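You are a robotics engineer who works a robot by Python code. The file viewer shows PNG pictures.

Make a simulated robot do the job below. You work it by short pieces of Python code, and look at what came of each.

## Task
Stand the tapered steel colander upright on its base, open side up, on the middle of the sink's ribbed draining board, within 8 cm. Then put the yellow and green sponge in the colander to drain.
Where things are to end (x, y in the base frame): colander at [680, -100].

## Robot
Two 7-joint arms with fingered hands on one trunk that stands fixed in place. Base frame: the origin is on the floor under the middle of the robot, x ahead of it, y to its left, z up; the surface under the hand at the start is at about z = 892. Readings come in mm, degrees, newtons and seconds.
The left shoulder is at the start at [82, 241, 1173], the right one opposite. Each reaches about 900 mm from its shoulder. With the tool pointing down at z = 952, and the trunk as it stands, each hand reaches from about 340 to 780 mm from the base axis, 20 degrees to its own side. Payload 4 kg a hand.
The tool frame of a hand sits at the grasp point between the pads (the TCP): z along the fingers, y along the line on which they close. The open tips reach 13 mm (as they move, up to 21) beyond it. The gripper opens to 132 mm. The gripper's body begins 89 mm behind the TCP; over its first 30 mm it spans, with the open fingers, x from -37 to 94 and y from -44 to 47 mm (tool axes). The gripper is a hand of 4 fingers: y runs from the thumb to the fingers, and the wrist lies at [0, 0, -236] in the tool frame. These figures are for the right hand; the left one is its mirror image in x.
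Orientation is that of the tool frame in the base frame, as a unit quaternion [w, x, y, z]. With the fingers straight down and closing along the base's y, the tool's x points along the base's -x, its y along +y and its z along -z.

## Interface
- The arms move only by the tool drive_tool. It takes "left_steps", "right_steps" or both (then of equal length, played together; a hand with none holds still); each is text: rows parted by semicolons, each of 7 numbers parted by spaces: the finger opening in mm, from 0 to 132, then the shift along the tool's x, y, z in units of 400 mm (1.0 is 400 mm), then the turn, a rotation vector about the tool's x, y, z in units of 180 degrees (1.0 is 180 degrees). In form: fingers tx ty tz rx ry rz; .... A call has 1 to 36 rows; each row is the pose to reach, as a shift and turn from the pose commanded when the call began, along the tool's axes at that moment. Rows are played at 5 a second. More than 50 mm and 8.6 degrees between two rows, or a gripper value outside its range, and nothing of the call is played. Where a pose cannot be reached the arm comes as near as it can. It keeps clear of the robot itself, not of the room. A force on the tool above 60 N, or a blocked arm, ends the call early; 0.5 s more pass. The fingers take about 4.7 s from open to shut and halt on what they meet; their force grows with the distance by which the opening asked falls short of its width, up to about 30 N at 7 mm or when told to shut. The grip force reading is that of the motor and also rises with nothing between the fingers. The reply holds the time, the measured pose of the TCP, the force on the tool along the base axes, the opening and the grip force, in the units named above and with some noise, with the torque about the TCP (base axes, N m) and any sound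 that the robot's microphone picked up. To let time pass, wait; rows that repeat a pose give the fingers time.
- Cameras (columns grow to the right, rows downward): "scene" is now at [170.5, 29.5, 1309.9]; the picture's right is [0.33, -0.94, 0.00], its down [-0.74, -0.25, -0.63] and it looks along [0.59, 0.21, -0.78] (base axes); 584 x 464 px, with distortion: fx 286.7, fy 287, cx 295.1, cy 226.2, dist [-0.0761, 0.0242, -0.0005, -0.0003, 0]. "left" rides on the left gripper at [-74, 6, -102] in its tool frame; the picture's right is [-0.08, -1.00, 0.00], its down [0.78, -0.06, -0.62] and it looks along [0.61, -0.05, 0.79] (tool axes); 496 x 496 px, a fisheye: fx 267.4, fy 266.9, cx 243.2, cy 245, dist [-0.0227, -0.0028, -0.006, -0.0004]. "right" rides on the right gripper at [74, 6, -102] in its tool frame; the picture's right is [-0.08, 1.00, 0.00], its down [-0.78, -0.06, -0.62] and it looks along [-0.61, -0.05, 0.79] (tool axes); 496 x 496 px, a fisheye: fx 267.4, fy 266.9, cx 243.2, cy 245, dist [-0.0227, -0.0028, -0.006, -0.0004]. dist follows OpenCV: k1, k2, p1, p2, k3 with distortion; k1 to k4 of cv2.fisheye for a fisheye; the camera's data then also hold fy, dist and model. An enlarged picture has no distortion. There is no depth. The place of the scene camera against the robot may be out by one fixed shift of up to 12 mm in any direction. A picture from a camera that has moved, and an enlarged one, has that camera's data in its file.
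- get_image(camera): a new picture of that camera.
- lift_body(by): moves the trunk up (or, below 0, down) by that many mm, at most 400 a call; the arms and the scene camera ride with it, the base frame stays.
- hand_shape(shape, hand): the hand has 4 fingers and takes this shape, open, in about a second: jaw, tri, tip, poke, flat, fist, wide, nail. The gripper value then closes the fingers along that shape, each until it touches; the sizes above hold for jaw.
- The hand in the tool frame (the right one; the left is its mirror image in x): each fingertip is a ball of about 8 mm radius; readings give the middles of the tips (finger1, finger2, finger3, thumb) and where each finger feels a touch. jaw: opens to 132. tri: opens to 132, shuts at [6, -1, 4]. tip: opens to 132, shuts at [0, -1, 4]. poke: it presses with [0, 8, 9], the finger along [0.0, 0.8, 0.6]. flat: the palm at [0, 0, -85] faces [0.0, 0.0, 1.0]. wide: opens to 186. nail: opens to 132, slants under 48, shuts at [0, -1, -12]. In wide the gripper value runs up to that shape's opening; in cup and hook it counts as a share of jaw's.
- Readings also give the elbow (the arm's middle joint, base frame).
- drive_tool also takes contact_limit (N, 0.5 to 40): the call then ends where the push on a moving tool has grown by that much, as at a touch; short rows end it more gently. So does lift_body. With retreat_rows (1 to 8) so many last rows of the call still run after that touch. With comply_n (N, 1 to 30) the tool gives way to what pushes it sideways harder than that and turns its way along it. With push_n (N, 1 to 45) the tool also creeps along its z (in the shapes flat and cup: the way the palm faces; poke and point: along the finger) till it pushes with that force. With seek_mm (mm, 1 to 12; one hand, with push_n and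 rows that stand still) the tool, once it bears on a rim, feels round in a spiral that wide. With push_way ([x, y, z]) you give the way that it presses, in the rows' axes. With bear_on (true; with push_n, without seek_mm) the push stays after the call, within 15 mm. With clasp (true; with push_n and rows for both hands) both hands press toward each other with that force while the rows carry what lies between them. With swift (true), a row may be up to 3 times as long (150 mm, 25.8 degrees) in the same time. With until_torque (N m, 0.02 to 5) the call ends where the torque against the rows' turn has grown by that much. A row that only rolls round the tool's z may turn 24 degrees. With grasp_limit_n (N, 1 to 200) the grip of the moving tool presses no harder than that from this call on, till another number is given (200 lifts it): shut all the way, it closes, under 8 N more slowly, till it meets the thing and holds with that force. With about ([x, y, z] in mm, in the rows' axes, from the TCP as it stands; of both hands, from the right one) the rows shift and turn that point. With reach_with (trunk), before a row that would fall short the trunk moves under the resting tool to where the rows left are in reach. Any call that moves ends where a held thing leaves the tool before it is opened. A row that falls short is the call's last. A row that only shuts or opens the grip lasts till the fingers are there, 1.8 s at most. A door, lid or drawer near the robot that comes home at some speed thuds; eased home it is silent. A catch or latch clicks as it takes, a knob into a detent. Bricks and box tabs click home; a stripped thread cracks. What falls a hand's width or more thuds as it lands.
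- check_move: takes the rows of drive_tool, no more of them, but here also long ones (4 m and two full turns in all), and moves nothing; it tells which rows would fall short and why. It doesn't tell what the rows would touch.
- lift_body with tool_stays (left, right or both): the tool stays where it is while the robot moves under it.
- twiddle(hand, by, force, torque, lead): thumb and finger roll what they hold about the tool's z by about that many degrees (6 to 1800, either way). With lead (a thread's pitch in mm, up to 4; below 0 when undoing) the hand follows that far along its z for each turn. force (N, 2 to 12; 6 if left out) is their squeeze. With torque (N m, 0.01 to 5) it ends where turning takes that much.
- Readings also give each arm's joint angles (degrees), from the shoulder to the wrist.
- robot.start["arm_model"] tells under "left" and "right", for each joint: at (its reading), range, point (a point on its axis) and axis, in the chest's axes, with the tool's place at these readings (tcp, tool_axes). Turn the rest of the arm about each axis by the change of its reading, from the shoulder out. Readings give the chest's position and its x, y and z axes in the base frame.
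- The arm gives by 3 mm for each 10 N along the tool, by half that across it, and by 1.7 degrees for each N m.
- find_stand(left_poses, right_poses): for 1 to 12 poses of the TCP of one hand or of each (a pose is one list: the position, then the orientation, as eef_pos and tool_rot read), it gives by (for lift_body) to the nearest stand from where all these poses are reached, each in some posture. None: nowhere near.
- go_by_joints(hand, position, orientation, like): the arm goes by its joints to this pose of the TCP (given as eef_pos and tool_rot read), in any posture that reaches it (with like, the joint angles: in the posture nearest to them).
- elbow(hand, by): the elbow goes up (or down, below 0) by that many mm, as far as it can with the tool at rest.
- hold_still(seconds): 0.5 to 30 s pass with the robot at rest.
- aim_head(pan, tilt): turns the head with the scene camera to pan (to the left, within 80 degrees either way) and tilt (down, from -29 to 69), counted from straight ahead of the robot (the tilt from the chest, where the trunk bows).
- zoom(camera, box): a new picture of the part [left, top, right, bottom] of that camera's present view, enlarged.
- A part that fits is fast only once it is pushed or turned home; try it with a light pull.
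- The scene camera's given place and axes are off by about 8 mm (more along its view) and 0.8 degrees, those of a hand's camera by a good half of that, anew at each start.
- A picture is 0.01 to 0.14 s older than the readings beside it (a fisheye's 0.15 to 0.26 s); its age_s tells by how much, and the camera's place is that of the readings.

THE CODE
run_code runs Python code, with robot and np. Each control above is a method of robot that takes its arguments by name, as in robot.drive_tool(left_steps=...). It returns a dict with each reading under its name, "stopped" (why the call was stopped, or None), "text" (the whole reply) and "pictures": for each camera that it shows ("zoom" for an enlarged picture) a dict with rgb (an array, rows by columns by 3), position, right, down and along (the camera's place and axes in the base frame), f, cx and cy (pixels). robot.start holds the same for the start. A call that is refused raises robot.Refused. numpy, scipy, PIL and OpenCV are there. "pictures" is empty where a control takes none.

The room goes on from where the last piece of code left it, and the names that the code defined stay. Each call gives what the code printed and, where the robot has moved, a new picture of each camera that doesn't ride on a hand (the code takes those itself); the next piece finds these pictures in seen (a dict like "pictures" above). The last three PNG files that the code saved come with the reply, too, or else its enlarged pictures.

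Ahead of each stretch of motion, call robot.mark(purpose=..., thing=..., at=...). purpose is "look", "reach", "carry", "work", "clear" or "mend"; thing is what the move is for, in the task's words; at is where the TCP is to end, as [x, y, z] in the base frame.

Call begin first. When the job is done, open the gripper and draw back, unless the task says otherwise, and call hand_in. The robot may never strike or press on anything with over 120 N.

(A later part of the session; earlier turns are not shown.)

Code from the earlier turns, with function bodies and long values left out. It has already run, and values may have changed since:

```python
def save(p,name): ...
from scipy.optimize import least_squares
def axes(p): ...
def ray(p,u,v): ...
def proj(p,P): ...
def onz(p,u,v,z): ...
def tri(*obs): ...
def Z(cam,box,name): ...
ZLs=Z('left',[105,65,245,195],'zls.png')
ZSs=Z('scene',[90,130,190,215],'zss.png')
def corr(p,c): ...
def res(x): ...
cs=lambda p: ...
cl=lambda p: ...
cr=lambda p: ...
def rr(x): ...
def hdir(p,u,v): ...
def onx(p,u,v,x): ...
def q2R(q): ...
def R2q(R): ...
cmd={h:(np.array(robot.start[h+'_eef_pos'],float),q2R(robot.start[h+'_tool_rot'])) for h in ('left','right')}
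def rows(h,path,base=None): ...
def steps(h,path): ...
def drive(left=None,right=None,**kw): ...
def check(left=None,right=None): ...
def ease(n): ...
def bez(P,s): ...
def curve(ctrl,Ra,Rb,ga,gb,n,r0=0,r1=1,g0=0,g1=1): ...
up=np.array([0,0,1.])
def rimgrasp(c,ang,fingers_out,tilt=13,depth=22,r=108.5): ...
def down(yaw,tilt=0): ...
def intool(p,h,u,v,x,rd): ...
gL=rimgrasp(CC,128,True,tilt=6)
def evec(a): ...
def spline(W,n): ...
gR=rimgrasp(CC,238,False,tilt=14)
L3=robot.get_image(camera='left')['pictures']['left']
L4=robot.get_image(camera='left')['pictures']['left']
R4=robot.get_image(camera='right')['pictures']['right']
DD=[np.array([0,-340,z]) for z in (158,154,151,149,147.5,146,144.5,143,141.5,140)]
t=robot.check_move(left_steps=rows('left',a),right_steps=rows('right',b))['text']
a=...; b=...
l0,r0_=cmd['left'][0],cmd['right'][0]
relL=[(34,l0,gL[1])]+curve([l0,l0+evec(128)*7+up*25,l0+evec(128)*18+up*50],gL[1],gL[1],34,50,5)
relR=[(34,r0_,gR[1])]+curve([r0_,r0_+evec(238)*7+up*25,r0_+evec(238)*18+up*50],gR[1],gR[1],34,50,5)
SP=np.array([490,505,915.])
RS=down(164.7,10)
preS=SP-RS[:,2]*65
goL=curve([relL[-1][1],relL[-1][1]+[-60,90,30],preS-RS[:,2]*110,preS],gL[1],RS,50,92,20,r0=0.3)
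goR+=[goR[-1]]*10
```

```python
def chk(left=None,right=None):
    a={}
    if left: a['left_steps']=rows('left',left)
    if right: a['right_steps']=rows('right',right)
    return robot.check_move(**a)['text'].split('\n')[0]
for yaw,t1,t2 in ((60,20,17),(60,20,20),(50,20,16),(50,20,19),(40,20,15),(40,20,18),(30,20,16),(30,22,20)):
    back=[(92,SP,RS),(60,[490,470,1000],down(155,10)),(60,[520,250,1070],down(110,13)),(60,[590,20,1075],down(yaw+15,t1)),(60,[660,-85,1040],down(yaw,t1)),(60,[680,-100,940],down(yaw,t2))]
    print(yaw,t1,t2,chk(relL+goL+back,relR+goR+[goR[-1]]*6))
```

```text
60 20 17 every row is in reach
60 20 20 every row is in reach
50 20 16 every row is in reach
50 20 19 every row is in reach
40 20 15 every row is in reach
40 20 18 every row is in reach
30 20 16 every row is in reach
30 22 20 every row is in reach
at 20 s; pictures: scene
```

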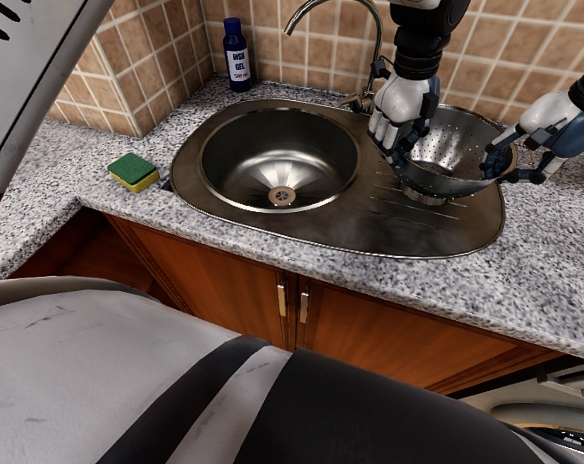

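```python
SP=np.array([490,504,914.]); RS=down(164.7,14); preS=SP-RS[:,2]*60
goL=curve([relL[-1][1],relL[-1][1]+[-60,90,30],preS-RS[:,2]*110,preS],gL[1],RS,50,92,20,r0=0.3)
robot.mark(purpose='clear',thing='tapered steel colander',at=[float(v) for v in relR[-1][1]])
r=drive(relL,relR)
if not r['stopped'] and 'out of reach' not in r['text']:
    t=chk(goL,goR); print(t)
    if t.startswith('every'):
        robot.mark(purpose='reach',thing='yellow and green sponge',at=[float(v) for v in SP])
        r=drive(goL,goR)
L6=robot.get_image(camera='left')['pictures']['left']; save(L6,'l1.png')
ZS6=Z('scene',[350,80,550,240],'zs1.png')
ZS6s=Z('scene',[40,70,220,220],'zs2.png')
```

```text
clock: 22.6
left_eef_pos: [601.0, 0.8, 1048.2]
left_tool_rot: [0.016, -0.325, 0.944, -0.049]
left_ft_force: [0.1, 0.3, 0.5]
left_torque: [-0.03, -0.02, 0.04]
left_gripper_width: 49.2
left_grip_force: 0.2
left_shape: jaw
left_fingertips: [[-22.9, 32.9, 5.2], [-0.6, 32.3, 6.2], [23.6, 33.1, 4.8], [0.2, -34.5, 3.0]]
left_joint angles: [145.4, -12.0, 23.0, 74.9, -4.8, -57.2, 155.0]
left_elbow: [325.0, 155.2, 1404.3]
right_eef_pos: [612.1, -206.1, 1049.7]
right_tool_rot: [0.034, 0.275, 0.954, 0.115]
right_ft_force: [-0.6, 0.2, 0.4]
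right_torque: [0.0, 0.0, 0.0]
right_gripper_width: 49.1
right_grip_force: 0.0
right_shape: jaw
right_fingertips: [[23.1, 32.7, 5.2], [0.0, 31.7, 4.9], [-22.8, 33.5, 5.3], [0.4, -33.8, 4.2]]
right_joint angles: [110.7, 44.1, 87.8, 89.4, -77.6, -84.0, -12.1]
right_elbow: [345.2, -457.6, 1231.7]
left joints allow a turn about the tool's z of: [360.0, -20.0]
right joints allow a turn about the tool's z of: [190.0, -160.0]
trunk travel left (down, up): [-186.0, 165.0]
chest position: [61.2, 0.3, 1174.5]
chest axes: [[0.9923, 0.0, -0.1239], [0.0, 1.0, -0.0001], [0.1239, 0.0001, 0.9923]]
head pan, tilt: [19.1, 51.1]
every row is in reach
clock: 27.1
left_eef_pos: [487.4, 489.8, 972.0]
left_tool_rot: [0.098, -0.601, 0.789, 0.075]
left_ft_force: [-0.1, -0.7, 0.4]
left_torque: [0.02, 0.01, -0.01]
left_gripper_width: 91.3
left_grip_force: 0.0
left_shape: jaw
left_fingertips: [[-22.6, 52.6, 5.4], [-0.1, 54.6, 5.8], [23.1, 53.7, 5.7], [-0.1, -54.7, 3.4]]
left_joint angles: [153.0, 10.1, -25.7, 108.4, -9.1, -27.5, 146.1]
left_elbow: [290.6, 315.5, 1435.6]
right_eef_pos: [539.8, -328.5, 1080.7]
right_tool_rot: [0.033, 0.275, 0.954, 0.114]
right_ft_force: [0.2, 0.6, -0.5]
right_torque: [0.02, 0.01, -0.04]
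right_gripper_width: 49.6
right_grip_force: 0.0
right_shape: jaw
right_fingertips: [[23.1, 32.7, 5.2], [-0.1, 32.5, 5.1], [-22.8, 33.5, 5.3], [0.0, -34.2, 3.0]]
right_joint angles: [113.7, 64.5, 91.7, 100.5, -75.1, -92.1, -19.7]
right_elbow: [249.5, -536.8, 1221.2]
left joints allow a turn about the tool's z of: [360.0, -80.0]
right joints allow a turn about the tool's z of: [190.0, -150.0]
trunk travel left (down, up): [-186.0, 165.0]
chest position: [61.0, 0.3, 1174.6]
chest axes: [[0.9923, 0.0, -0.1237], [0.0, 1.0, -0.0001], [0.1237, 0.0001, 0.9923]]
head pan, tilt: [19.1, 51.1]
zs1.png (462, 584, 3) {'position': array([ 170.5,   29.6, 1309.6]), 'right': array([ 0.33, -0.94,  0.  ]), 'down': array([-0.73, -0.25, -0.63]), 'along': array([ 0.59,  0.21, -0.78]), 'f': 778.2, 'cx': -149.5, 'cy': 420.8, 'age_s': 0.098}
zs2.png (462, 584, 3) {'position': array([ 170.5,   29.6, 1309.6]), 'right': array([ 0.33, -0.94,  0.  ]), 'down': array([-0.73, -0.25, -0.63]), 'along': array([ 0.59,  0.21, -0.78]), 'f': 834.3, 'cx': 794.5, 'cy': 480.0, 'age_s': 0.098}
at 27 s; pictures: scene, l1.png, zs1.png, zs2.png
```

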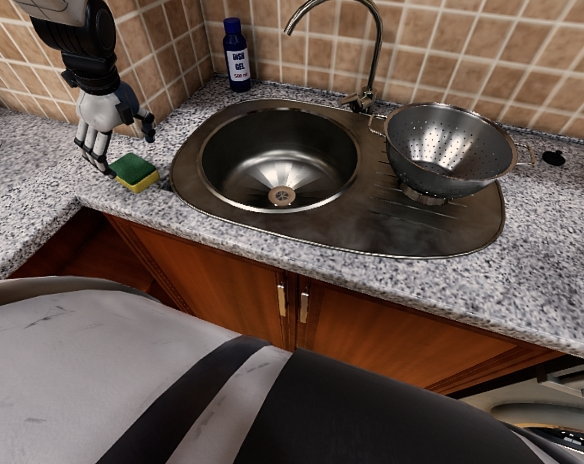

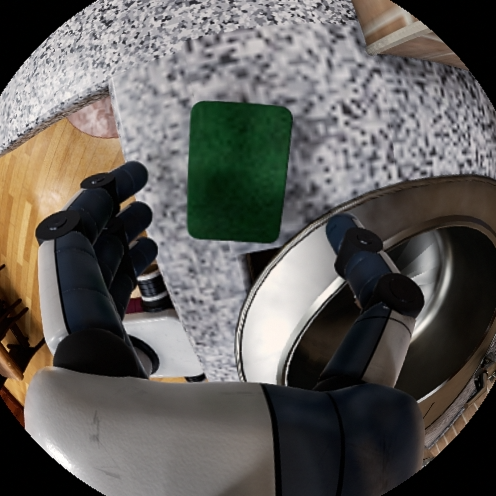

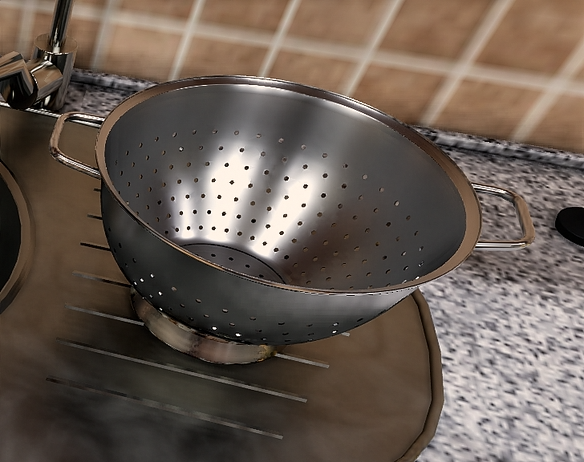

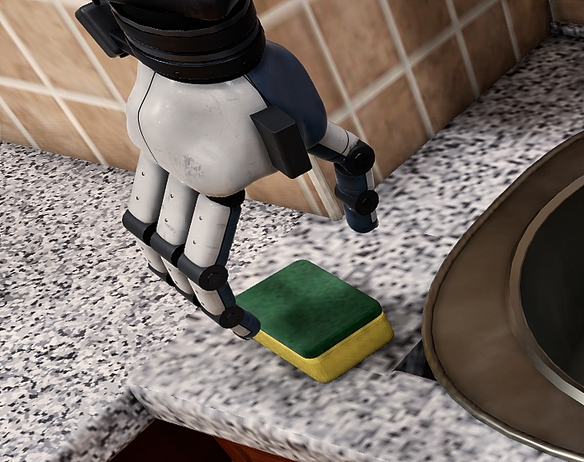

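```python
for a,c in [((243,126),(290,108)),((385,208),(276,240)),((254,293),(190,235)),((114,205),(194,103))]:
    print(tri((cs(ZSs),*a),(cl(L6),*c)),onz(cl(L6),*c,924))
E=np.array([onz(cl(L6),u,v,922) for u,v in [(188,170),(287,175),(243,101),(233,241)]]); print(E,np.linalg.norm(E[0]-E[1]),np.linalg.norm(E[2]-E[3]),E[:2].mean(0),E[2:].mean(0))
o=[(96,150),(110,113),(160,84),(230,75),(310,87),(390,116),(450,160),(480,215),(465,260),(415,288),(340,295),(260,284),(190,256),(125,209)]
s=least_squares(lambda x:[np.linalg.norm(onz(cs(ZS6),u,v,1017)[:2]-x[:2])-x[2] for u,v in o],[680,-100,118]); print('colander rim',s.x,s.fun)
```

```text
(array([530.6 , 544.24, 923.52]), [2.1, 2.1]) [528.66 545.23 924.  ]
(array([507.67, 458.31, 921.12]), [2.2, 2.2]) [505.52 460.85 924.  ]
(array([450.19, 474.72, 921.94]), [1.5, 1.5]) [449.49 476.26 924.  ]
(array([473.15, 559.1 , 923.61]), [1.1, 1.1]) [472.34 559.72 924.  ]
[[458.95 518.82 922.  ]
 [519.69 502.95 922.  ]
 [501.46 554.49 922.  ]
 [476.73 465.2  922.  ]] 62.783069188004944 92.64149027118397 [489.32 510.88 922.  ] [489.09 509.84 922.  ]
colander rim [677.03 -97.26 119.94] [-1.11 -0.82  0.14  1.79  0.02  0.67 -1.02 -1.24 -0.48  0.53  0.5   1.73
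  0.13 -0.84]
at 27 s; pictures: none, as the robot has not moved
```

```python
SP=np.array([488.7,507.5,913.5])
a=curve([cmd['left'][0],SP],RS,RS,92,78,7,g0=0.4)+[(50,SP,RS)]
t=chk(a); print(t)
if t.startswith('every'):
    r=drive(a,grasp_limit_n=8)
L7=robot.get_image(camera='left')['pictures']['left']; save(L7,'l1.png')
ZS7=Z('scene',[40,70,220,220],'zs2.png')
```

```text
every row is in reach
clock: 30.1
left_eef_pos: [489.4, 508.3, 911.7]
left_tool_rot: [0.098, -0.602, 0.789, 0.076]
left_ft_force: [0.1, 0.4, 0.3]
left_torque: [-0.01, 0.01, 0.0]
left_gripper_width: 53.7
left_grip_force: 8.3
left_shape: jaw
left_fingertips: [[-23.3, 33.9, 5.0], [-0.9, 34.7, 5.3], [23.1, 33.9, 3.8], [0.3, -34.9, 2.7]]
left_touch: [-, -, [28.9, 34.1, 13.4], -]
left_joint angles: [144.6, 13.8, -25.4, 105.9, -8.1, -20.9, 144.8]
left_elbow: [328.9, 334.8, 1393.6]
right_eef_pos: [540.0, -328.6, 1080.4]
right_tool_rot: [0.033, 0.275, 0.954, 0.114]
right_ft_force: [1.6, -0.7, 0.9]
right_torque: [-0.01, -0.02, 0.03]
right_gripper_width: 49.6
right_grip_force: 0.1
right_shape: jaw
right_fingertips: [[23.1, 32.7, 5.2], [-0.1, 32.5, 5.1], [-22.8, 33.5, 5.3], [0.0, -34.2, 3.0]]
right_joint angles: [113.7, 64.5, 91.7, 100.5, -75.1, -92.1, -19.7]
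right_elbow: [249.5, -536.8, 1221.2]
left joints allow a turn about the tool's z of: [360.0, -90.0]
trunk travel left (down, up): [-186.0, 165.0]
chest position: [61.3, 0.2, 1174.5]
chest axes: [[0.9923, 0.0, -0.124], [0.0, 1.0, 0.0], [0.124, 0.0, 0.9923]]
head pan, tilt: [19.1, 51.1]
zs2.png (462, 584, 3) {'position': array([ 170.6,   29.5, 1309.5]), 'right': array([ 0.33, -0.94,  0.  ]), 'down': array([-0.73, -0.25, -0.63]), 'along': array([ 0.59,  0.21, -0.78]), 'f': 834.3, 'cx': 794.5, 'cy': 480.0, 'age_s': 0.113}
at 30 s; pictures: scene, l1.png, zs2.png
```

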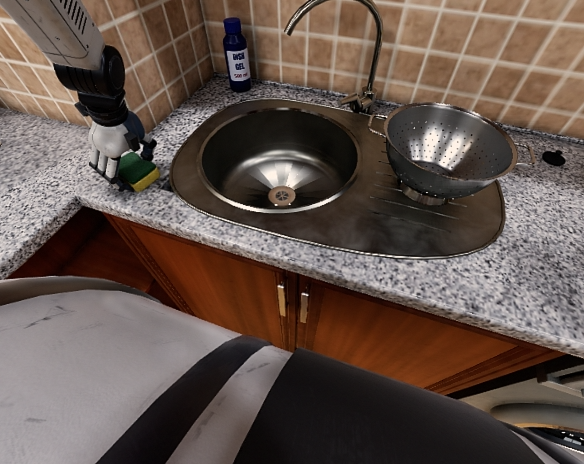

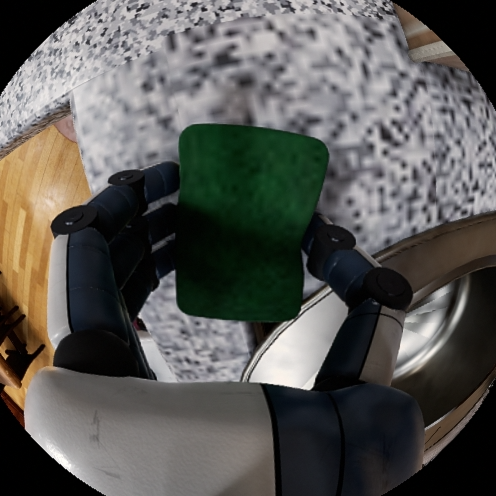

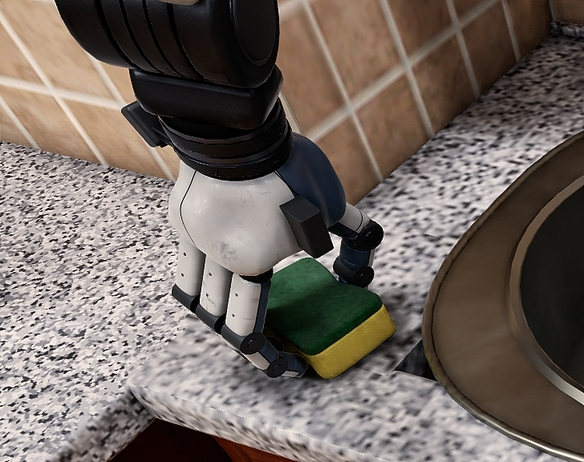

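```python
W=[SP,[489,497,975],[505,380,1055],[545,170,1075],[600,-5,1075],[652,-78,1062],[671,-93,1015]]
n=27; P=spline(W,n); ss=ease(n)
def sm(x): x=np.clip(x,0,1); return 0.5*x+0.5*(3*x*x-2*x**3)
a=[(50,p,down(164.7+(52-164.7)*sm((s-0.03)/0.8),14+6*sm(s/0.8))) for p,s in zip(P,ss)]
PF=np.array([678,-98,938.]); RF=down(52,17.5)
b=curve([P[-1],PF],a[-1][2],RF,50,50,7)
print(steps('left',a)); t=chk(a+b); print(t)
if t.startswith('every'):
    robot.mark(purpose='carry',thing='yellow and green sponge',at=[float(v) for v in PF])
    r=drive(a)
    L8=robot.get_image(camera='left')['pictures']['left']; save(L8,'l1.png')
    R8=robot.get_image(camera='right')['pictures']['right']; save(R8,'r1.png')
    ZS8=Z('scene',[340,50,560,230],'zs1.png')
```

```text
(np.float64(37.6), np.float64(8.6))
left hand would fall short: row 13, 14, 15, 16, 17, 18, 19, 20, 23 (row 13: the arm would meet the robot's body; short by 3.0 mm and 1.0 degrees; another posture of the arm reaches the last pose; with reach_with the robot looks for a place from which the rows are in reach)
at 30 s; pictures: scene
```

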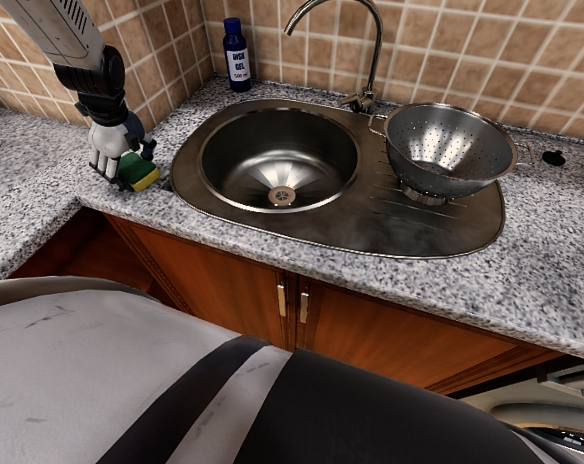

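```python
def mk(W,yawf,tf,n=29,y1=0.85,t0=0.5):
    P=spline(W,n); ss=ease(n)
    a=[(50,p,down(164.7+(yawf-164.7)*sm((s-0.02)/y1),14+(tf-14)*sm((s-t0)/(0.9-t0)))) for p,s in zip(P,ss)]
    return a,curve([P[-1],PF],a[-1][2],down(yawf,17.5),50,50,6)
Ws={'A':[SP,[491,497,975],[540,380,1040],[595,180,1068],[625,10,1072],[657,-75,1060],[671,-93,1015]],
'B':[SP,[491,497,975],[550,380,1030],[620,190,1062],[645,30,1072],[662,-70,1060],[672,-93,1015]],
'C':[SP,[491,497,975],[520,380,1020],[570,180,1050],[610,10,1072],[655,-77,1060],[671,-93,1015]]}
for k,W in Ws.items():
    for yawf,tf,y1 in ((52,20,0.85),(52,20,0.7),(40,20,0.85),(40,18,0.75)):
        a,b=mk(W,yawf,tf,y1=y1); print(k,yawf,tf,y1,steps('left',a),chk(a+b))
```

```text
A 52 20 0.85 (np.float64(33.8), np.float64(7.5)) every row is in reach
A 52 20 0.7 (np.float64(33.8), np.float64(9.0)) every row is in reach
A 40 20 0.85 (np.float64(33.8), np.float64(8.3)) every row is in reach
A 40 18 0.75 (np.float64(33.8), np.float64(9.3)) every row is in reach
B 52 20 0.85 (np.float64(33.5), np.float64(7.5)) every row is in reach
B 52 20 0.7 (np.float64(33.5), np.float64(9.0)) every row is in reach
B 40 20 0.85 (np.float64(33.5), np.float64(8.3)) every row is in reach
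B 40 18 0.75 (np.float64(33.5), np.float64(9.3)) every row is in reach
C 52 20 0.85 (np.float64(33.3), np.float64(7.5)) every row is in reach
C 52 20 0.7 (np.float64(33.3), np.float64(9.0)) every row is in reach
C 40 20 0.85 (np.float64(33.3), np.float64(8.3)) every row is in reach
C 40 18 0.75 (np.float64(33.3), np.float64(9.3)) every row is in reach
at 30 s; pictures: scene
```

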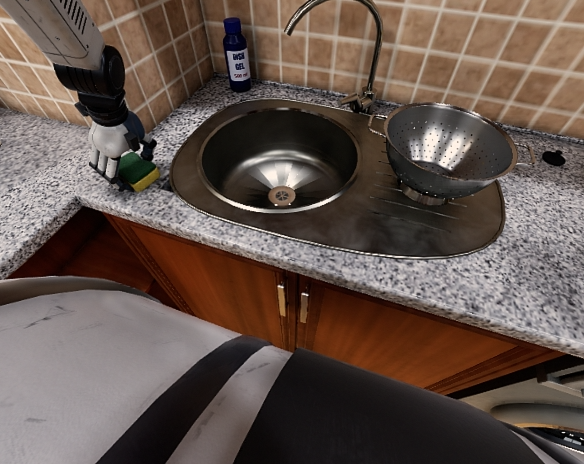

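```python
a,b=mk(Ws['A'],52,20)
robot.mark(purpose='carry',thing='yellow and green sponge',at=[float(v) for v in PF])
r=drive(a)
L8=robot.get_image(camera='left')['pictures']['left']; save(L8,'l1.png')
R8=robot.get_image(camera='right')['pictures']['right']; save(R8,'r1.png')
ZS8=Z('scene',[340,50,560,230],'zs1.png')
```

```text
clock: 36.5
left_eef_pos: [671.4, -92.0, 1014.9]
left_tool_rot: [0.163, 0.321, 0.932, -0.055]
left_ft_force: [-0.5, -0.8, 0.5]
left_torque: [0.0, -0.02, 0.04]
left_gripper_width: 50.6
left_grip_force: 2.0
left_shape: jaw
left_fingertips: [[-23.1, 32.1, 5.0], [0.3, 32.5, 5.6], [23.1, 31.7, 4.6], [-0.3, -37.4, 4.5]]
left_joint angles: [131.0, -13.7, 34.5, 60.3, -24.2, -47.2, 92.8]
left_elbow: [370.4, 139.5, 1336.5]
right_eef_pos: [539.9, -328.6, 1080.7]
right_tool_rot: [0.033, 0.275, 0.954, 0.114]
right_ft_force: [1.0, 0.3, 0.2]
right_torque: [-0.02, -0.04, 0.0]
right_gripper_width: 49.6
right_grip_force: 0.1
right_shape: jaw
right_fingertips: [[23.1, 32.7, 5.2], [-0.1, 32.5, 5.1], [-22.8, 33.5, 5.3], [0.0, -34.2, 3.0]]
right_joint angles: [113.7, 64.5, 91.6, 100.5, -75.1, -92.1, -19.7]
right_elbow: [249.5, -536.8, 1221.2]
left joints allow a turn about the tool's z of: [280.0, -20.0]
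trunk travel left (down, up): [-186.0, 165.0]
chest position: [61.1, 0.2, 1174.6]
chest axes: [[0.9923, 0.0, -0.1238], [0.0, 1.0, 0.0], [0.1238, 0.0, 0.9923]]
head pan, tilt: [19.1, 51.1]
zs1.png (462, 584, 3) {'position': array([ 170.6,   29.6, 1309.5]), 'right': array([ 0.33, -0.94,  0.  ]), 'down': array([-0.73, -0.25, -0.63]), 'along': array([ 0.59,  0.21, -0.78]), 'f': 693.6, 'cx': -103.2, 'cy': 451.9, 'age_s': 0.093}
at 37 s; pictures: scene, l1.png, r1.png, zs1.png
```

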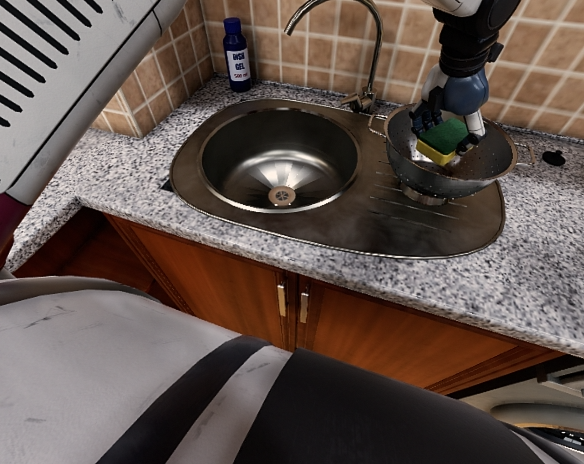

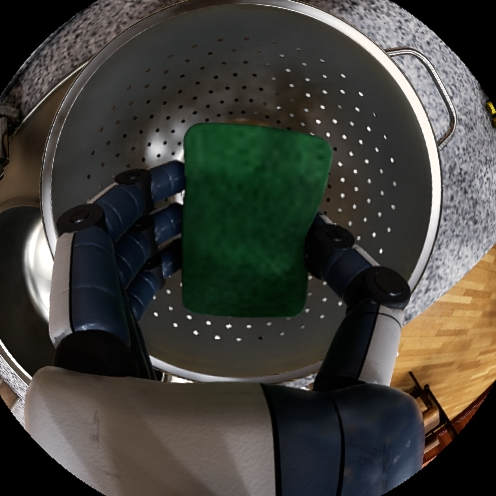

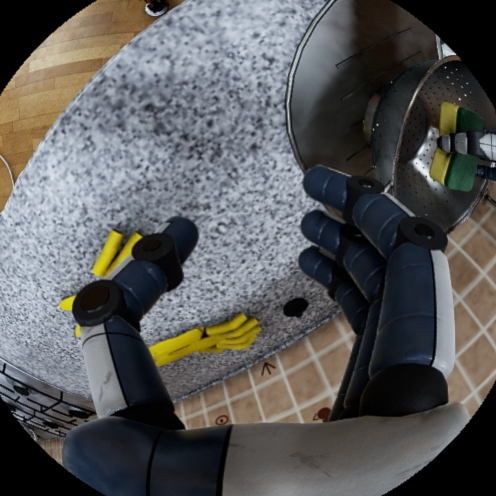

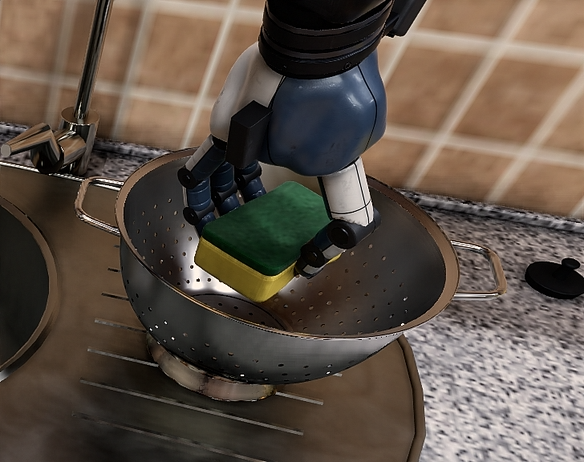

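```python
o=[(cl(L8),u,v) for u,v in [(40,190),(55,115),(100,52),(185,0),(340,18),(400,65),(436,140),(441,210),(420,275),(220,381)]]
s=least_squares(lambda x:[np.linalg.norm(onz(p,u,v,1017)[:2]-x[:2])-x[2] for p,u,v in o],[680,-100,118]); print('rim',s.x)
t=chk(b); print(t)
if t.startswith('every') and np.linalg.norm(s.x[:2]-PF[:2])<8:
    r=drive(b)
    L9=robot.get_image(camera='left')['pictures']['left']; save(L9,'l1.png')
    ZS9=Z('scene',[340,50,560,230],'zs1.png')
```

```text
rim [680.56 -99.53 113.75]
every row is in reach
clock: 38.2
left_eef_pos: [679.5, -98.2, 935.3]
left_tool_rot: [0.144, 0.324, 0.934, -0.049]
left_ft_force: [0.5, -0.8, 0.2]
left_torque: [0.0, -0.01, 0.0]
left_gripper_width: 50.2
left_grip_force: 1.8
left_shape: jaw
left_fingertips: [[-23.1, 32.1, 5.0], [0.3, 32.5, 5.6], [23.1, 31.7, 4.6], [-0.3, -37.4, 4.5]]
left_joint angles: [119.7, -14.9, 36.2, 54.0, -33.1, -47.0, 95.7]
left_elbow: [392.5, 137.7, 1277.3]
right_eef_pos: [540.1, -328.5, 1080.7]
right_tool_rot: [0.033, 0.275, 0.954, 0.114]
right_ft_force: [0.6, 0.8, -0.2]
right_torque: [0.01, 0.0, 0.01]
right_gripper_width: 49.6
right_grip_force: 0.1
right_shape: jaw
right_fingertips: [[23.1, 32.7, 5.2], [-0.1, 32.5, 5.1], [-22.8, 33.5, 5.3], [0.0, -34.2, 3.0]]
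right_joint angles: [113.7, 64.5, 91.6, 100.5, -75.1, -92.1, -19.7]
right_elbow: [252.5, -537.4, 1223.1]
left joints allow a turn about the tool's z of: [280.0, 0.0]
trunk travel left (down, up): [-186.0, 165.0]
chest position: [61.2, 0.2, 1174.9]
chest axes: [[0.9924, 0.0, -0.1234], [0.0, 1.0, 0.0], [0.1234, 0.0, 0.9924]]
head pan, tilt: [19.1, 51.1]
zs1.png (462, 584, 3) {'position': array([ 170.7,   29.6, 1309.9]), 'right': array([ 0.33, -0.94,  0.  ]), 'down': array([-0.74, -0.25, -0.63]), 'along': array([ 0.59,  0.21, -0.78]), 'f': 693.6, 'cx': -103.2, 'cy': 451.9, 'age_s': 0.093}
at 38 s; pictures: scene, l1.png, zs1.png
```

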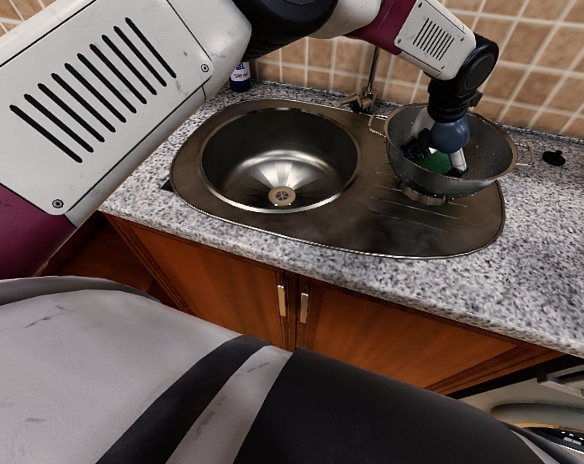

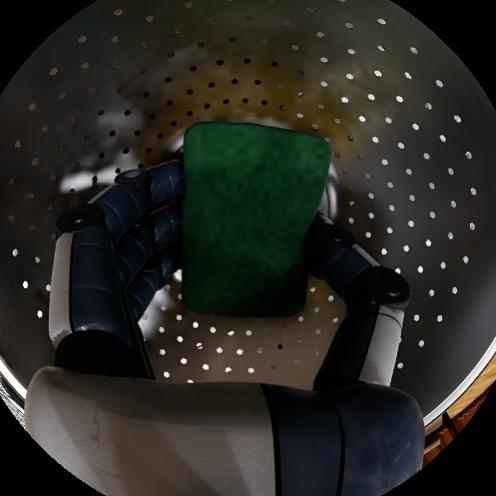

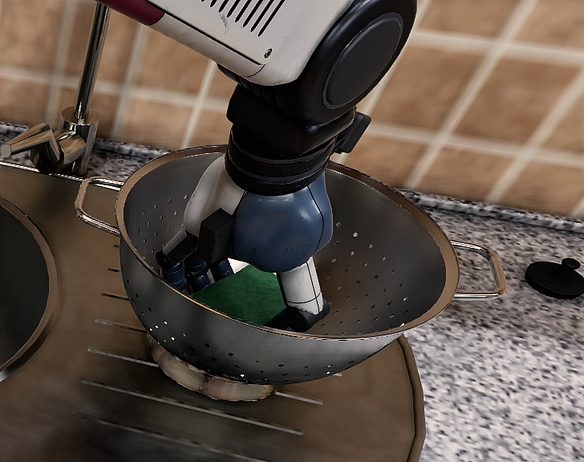

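```python
W=[PF,[671,-93,1015],[655,-72,1065],[620,10,1085],[580,150,1090]]
n=16; P=spline(W,n); ss=ease(n)
a=[(74,PF,cmd['left'][1])]+[(80,p,down(52+25*sm((s-0.4)/0.6),np.interp(s,[0,0.2,0.4,1],[17.5,20,20,10]))) for p,s in zip(P,ss)]
t=chk(a); print(steps('left',a),t)
if t.startswith('every'):
    robot.mark(purpose='clear',thing='yellow and green sponge',at=[float(v) for v in P[-1]])
    r=drive(a)
    R10=Z('right',[350,30,496,250],'r1.png')
    L10=robot.get_image(camera='left')['pictures']['left']; save(L10,'l1.png')
    ZS10=Z('scene',[350,80,550,240],'zs1.png')
```

```text
(np.float64(33.6), np.float64(4.2)) every row is in reach
clock: 42.6
left_eef_pos: [580.5, 151.4, 1088.7]
left_tool_rot: [0.088, 0.115, 0.989, -0.011]
left_ft_force: [0.0, -0.2, -0.5]
left_torque: [-0.01, -0.03, -0.02]
left_gripper_width: 79.5
left_grip_force: 0.1
left_shape: jaw
left_fingertips: [[-23.2, 47.9, 6.0], [-0.3, 47.5, 5.1], [23.0, 46.7, 6.4], [-0.6, -48.8, 2.7]]
left_joint angles: [155.9, 11.4, 25.7, 95.6, -29.0, -52.0, 108.9]
left_elbow: [279.7, 295.8, 1447.9]
right_eef_pos: [540.0, -328.2, 1080.6]
right_tool_rot: [0.033, 0.275, 0.954, 0.114]
right_ft_force: [-0.1, 0.7, -0.5]
right_torque: [-0.02, 0.02, 0.0]
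right_gripper_width: 49.6
right_grip_force: 0.1
right_shape: jaw
right_fingertips: [[23.1, 32.7, 5.2], [-0.1, 32.5, 5.1], [-22.8, 33.5, 5.3], [0.0, -34.2, 3.0]]
right_joint angles: [113.8, 64.5, 91.6, 100.5, -75.1, -92.1, -19.7]
right_elbow: [250.4, -540.3, 1223.5]
left joints allow a turn about the tool's z of: [300.0, -100.0]
trunk travel left (down, up): [-186.0, 165.0]
chest position: [61.4, 0.7, 1174.3]
chest axes: [[0.9922, -0.0001, -0.1245], [0.0, 1.0, -0.0005], [0.1245, 0.0005, 0.9922]]
head pan, tilt: [19.1, 51.1]
r1.png (496, 496, 3) {'position': array([ 465.5, -303.9, 1182. ]), 'right': array([0.58, 0.78, 0.23]), 'down': array([ 0.55, -0.59,  0.59]), 'along': array([ 0.6 , -0.21, -0.77]), 'f': 228.2, 'cx': 6.4, 'cy': 489.2, 'age_s': 0.233}
zs1.png (462, 584, 3) {'position': array([ 171. ,   30.1, 1309.2]), 'right': array([ 0.33, -0.94,  0.  ]), 'down': array([-0.74, -0.25, -0.63]), 'along': array([ 0.59,  0.21, -0.78]), 'f': 778.2, 'cx': -149.5, 'cy': 420.8, 'age_s': 0.09}
at 43 s; pictures: scene, r1.png, l1.png, zs1.png
```

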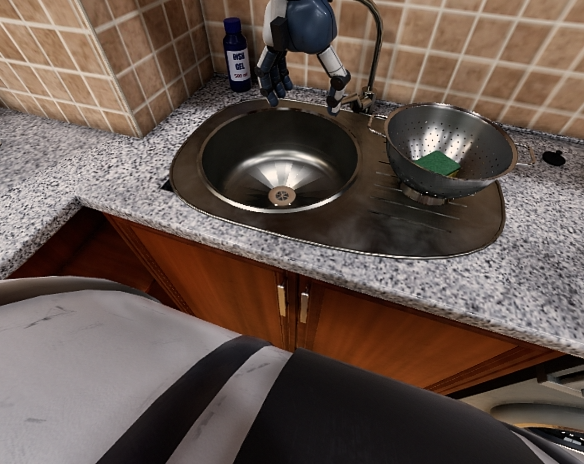

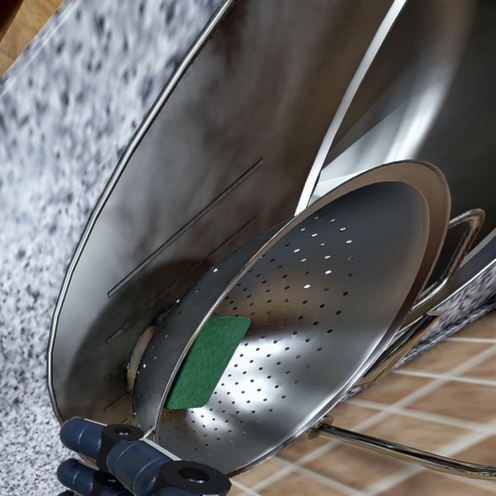

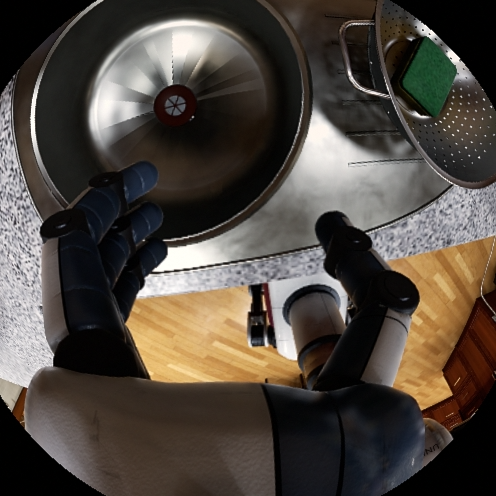

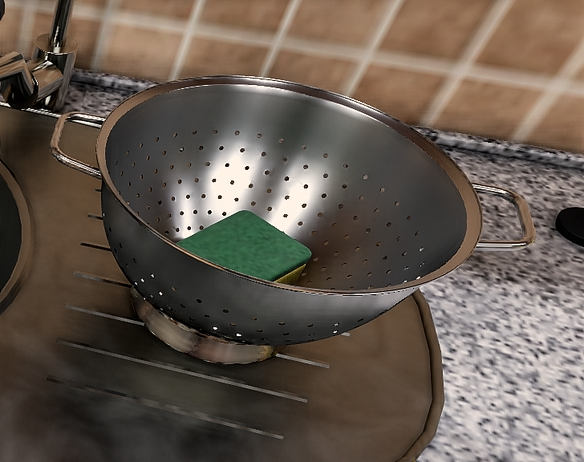

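Request:
hand_in()

```text
Handed in.
```

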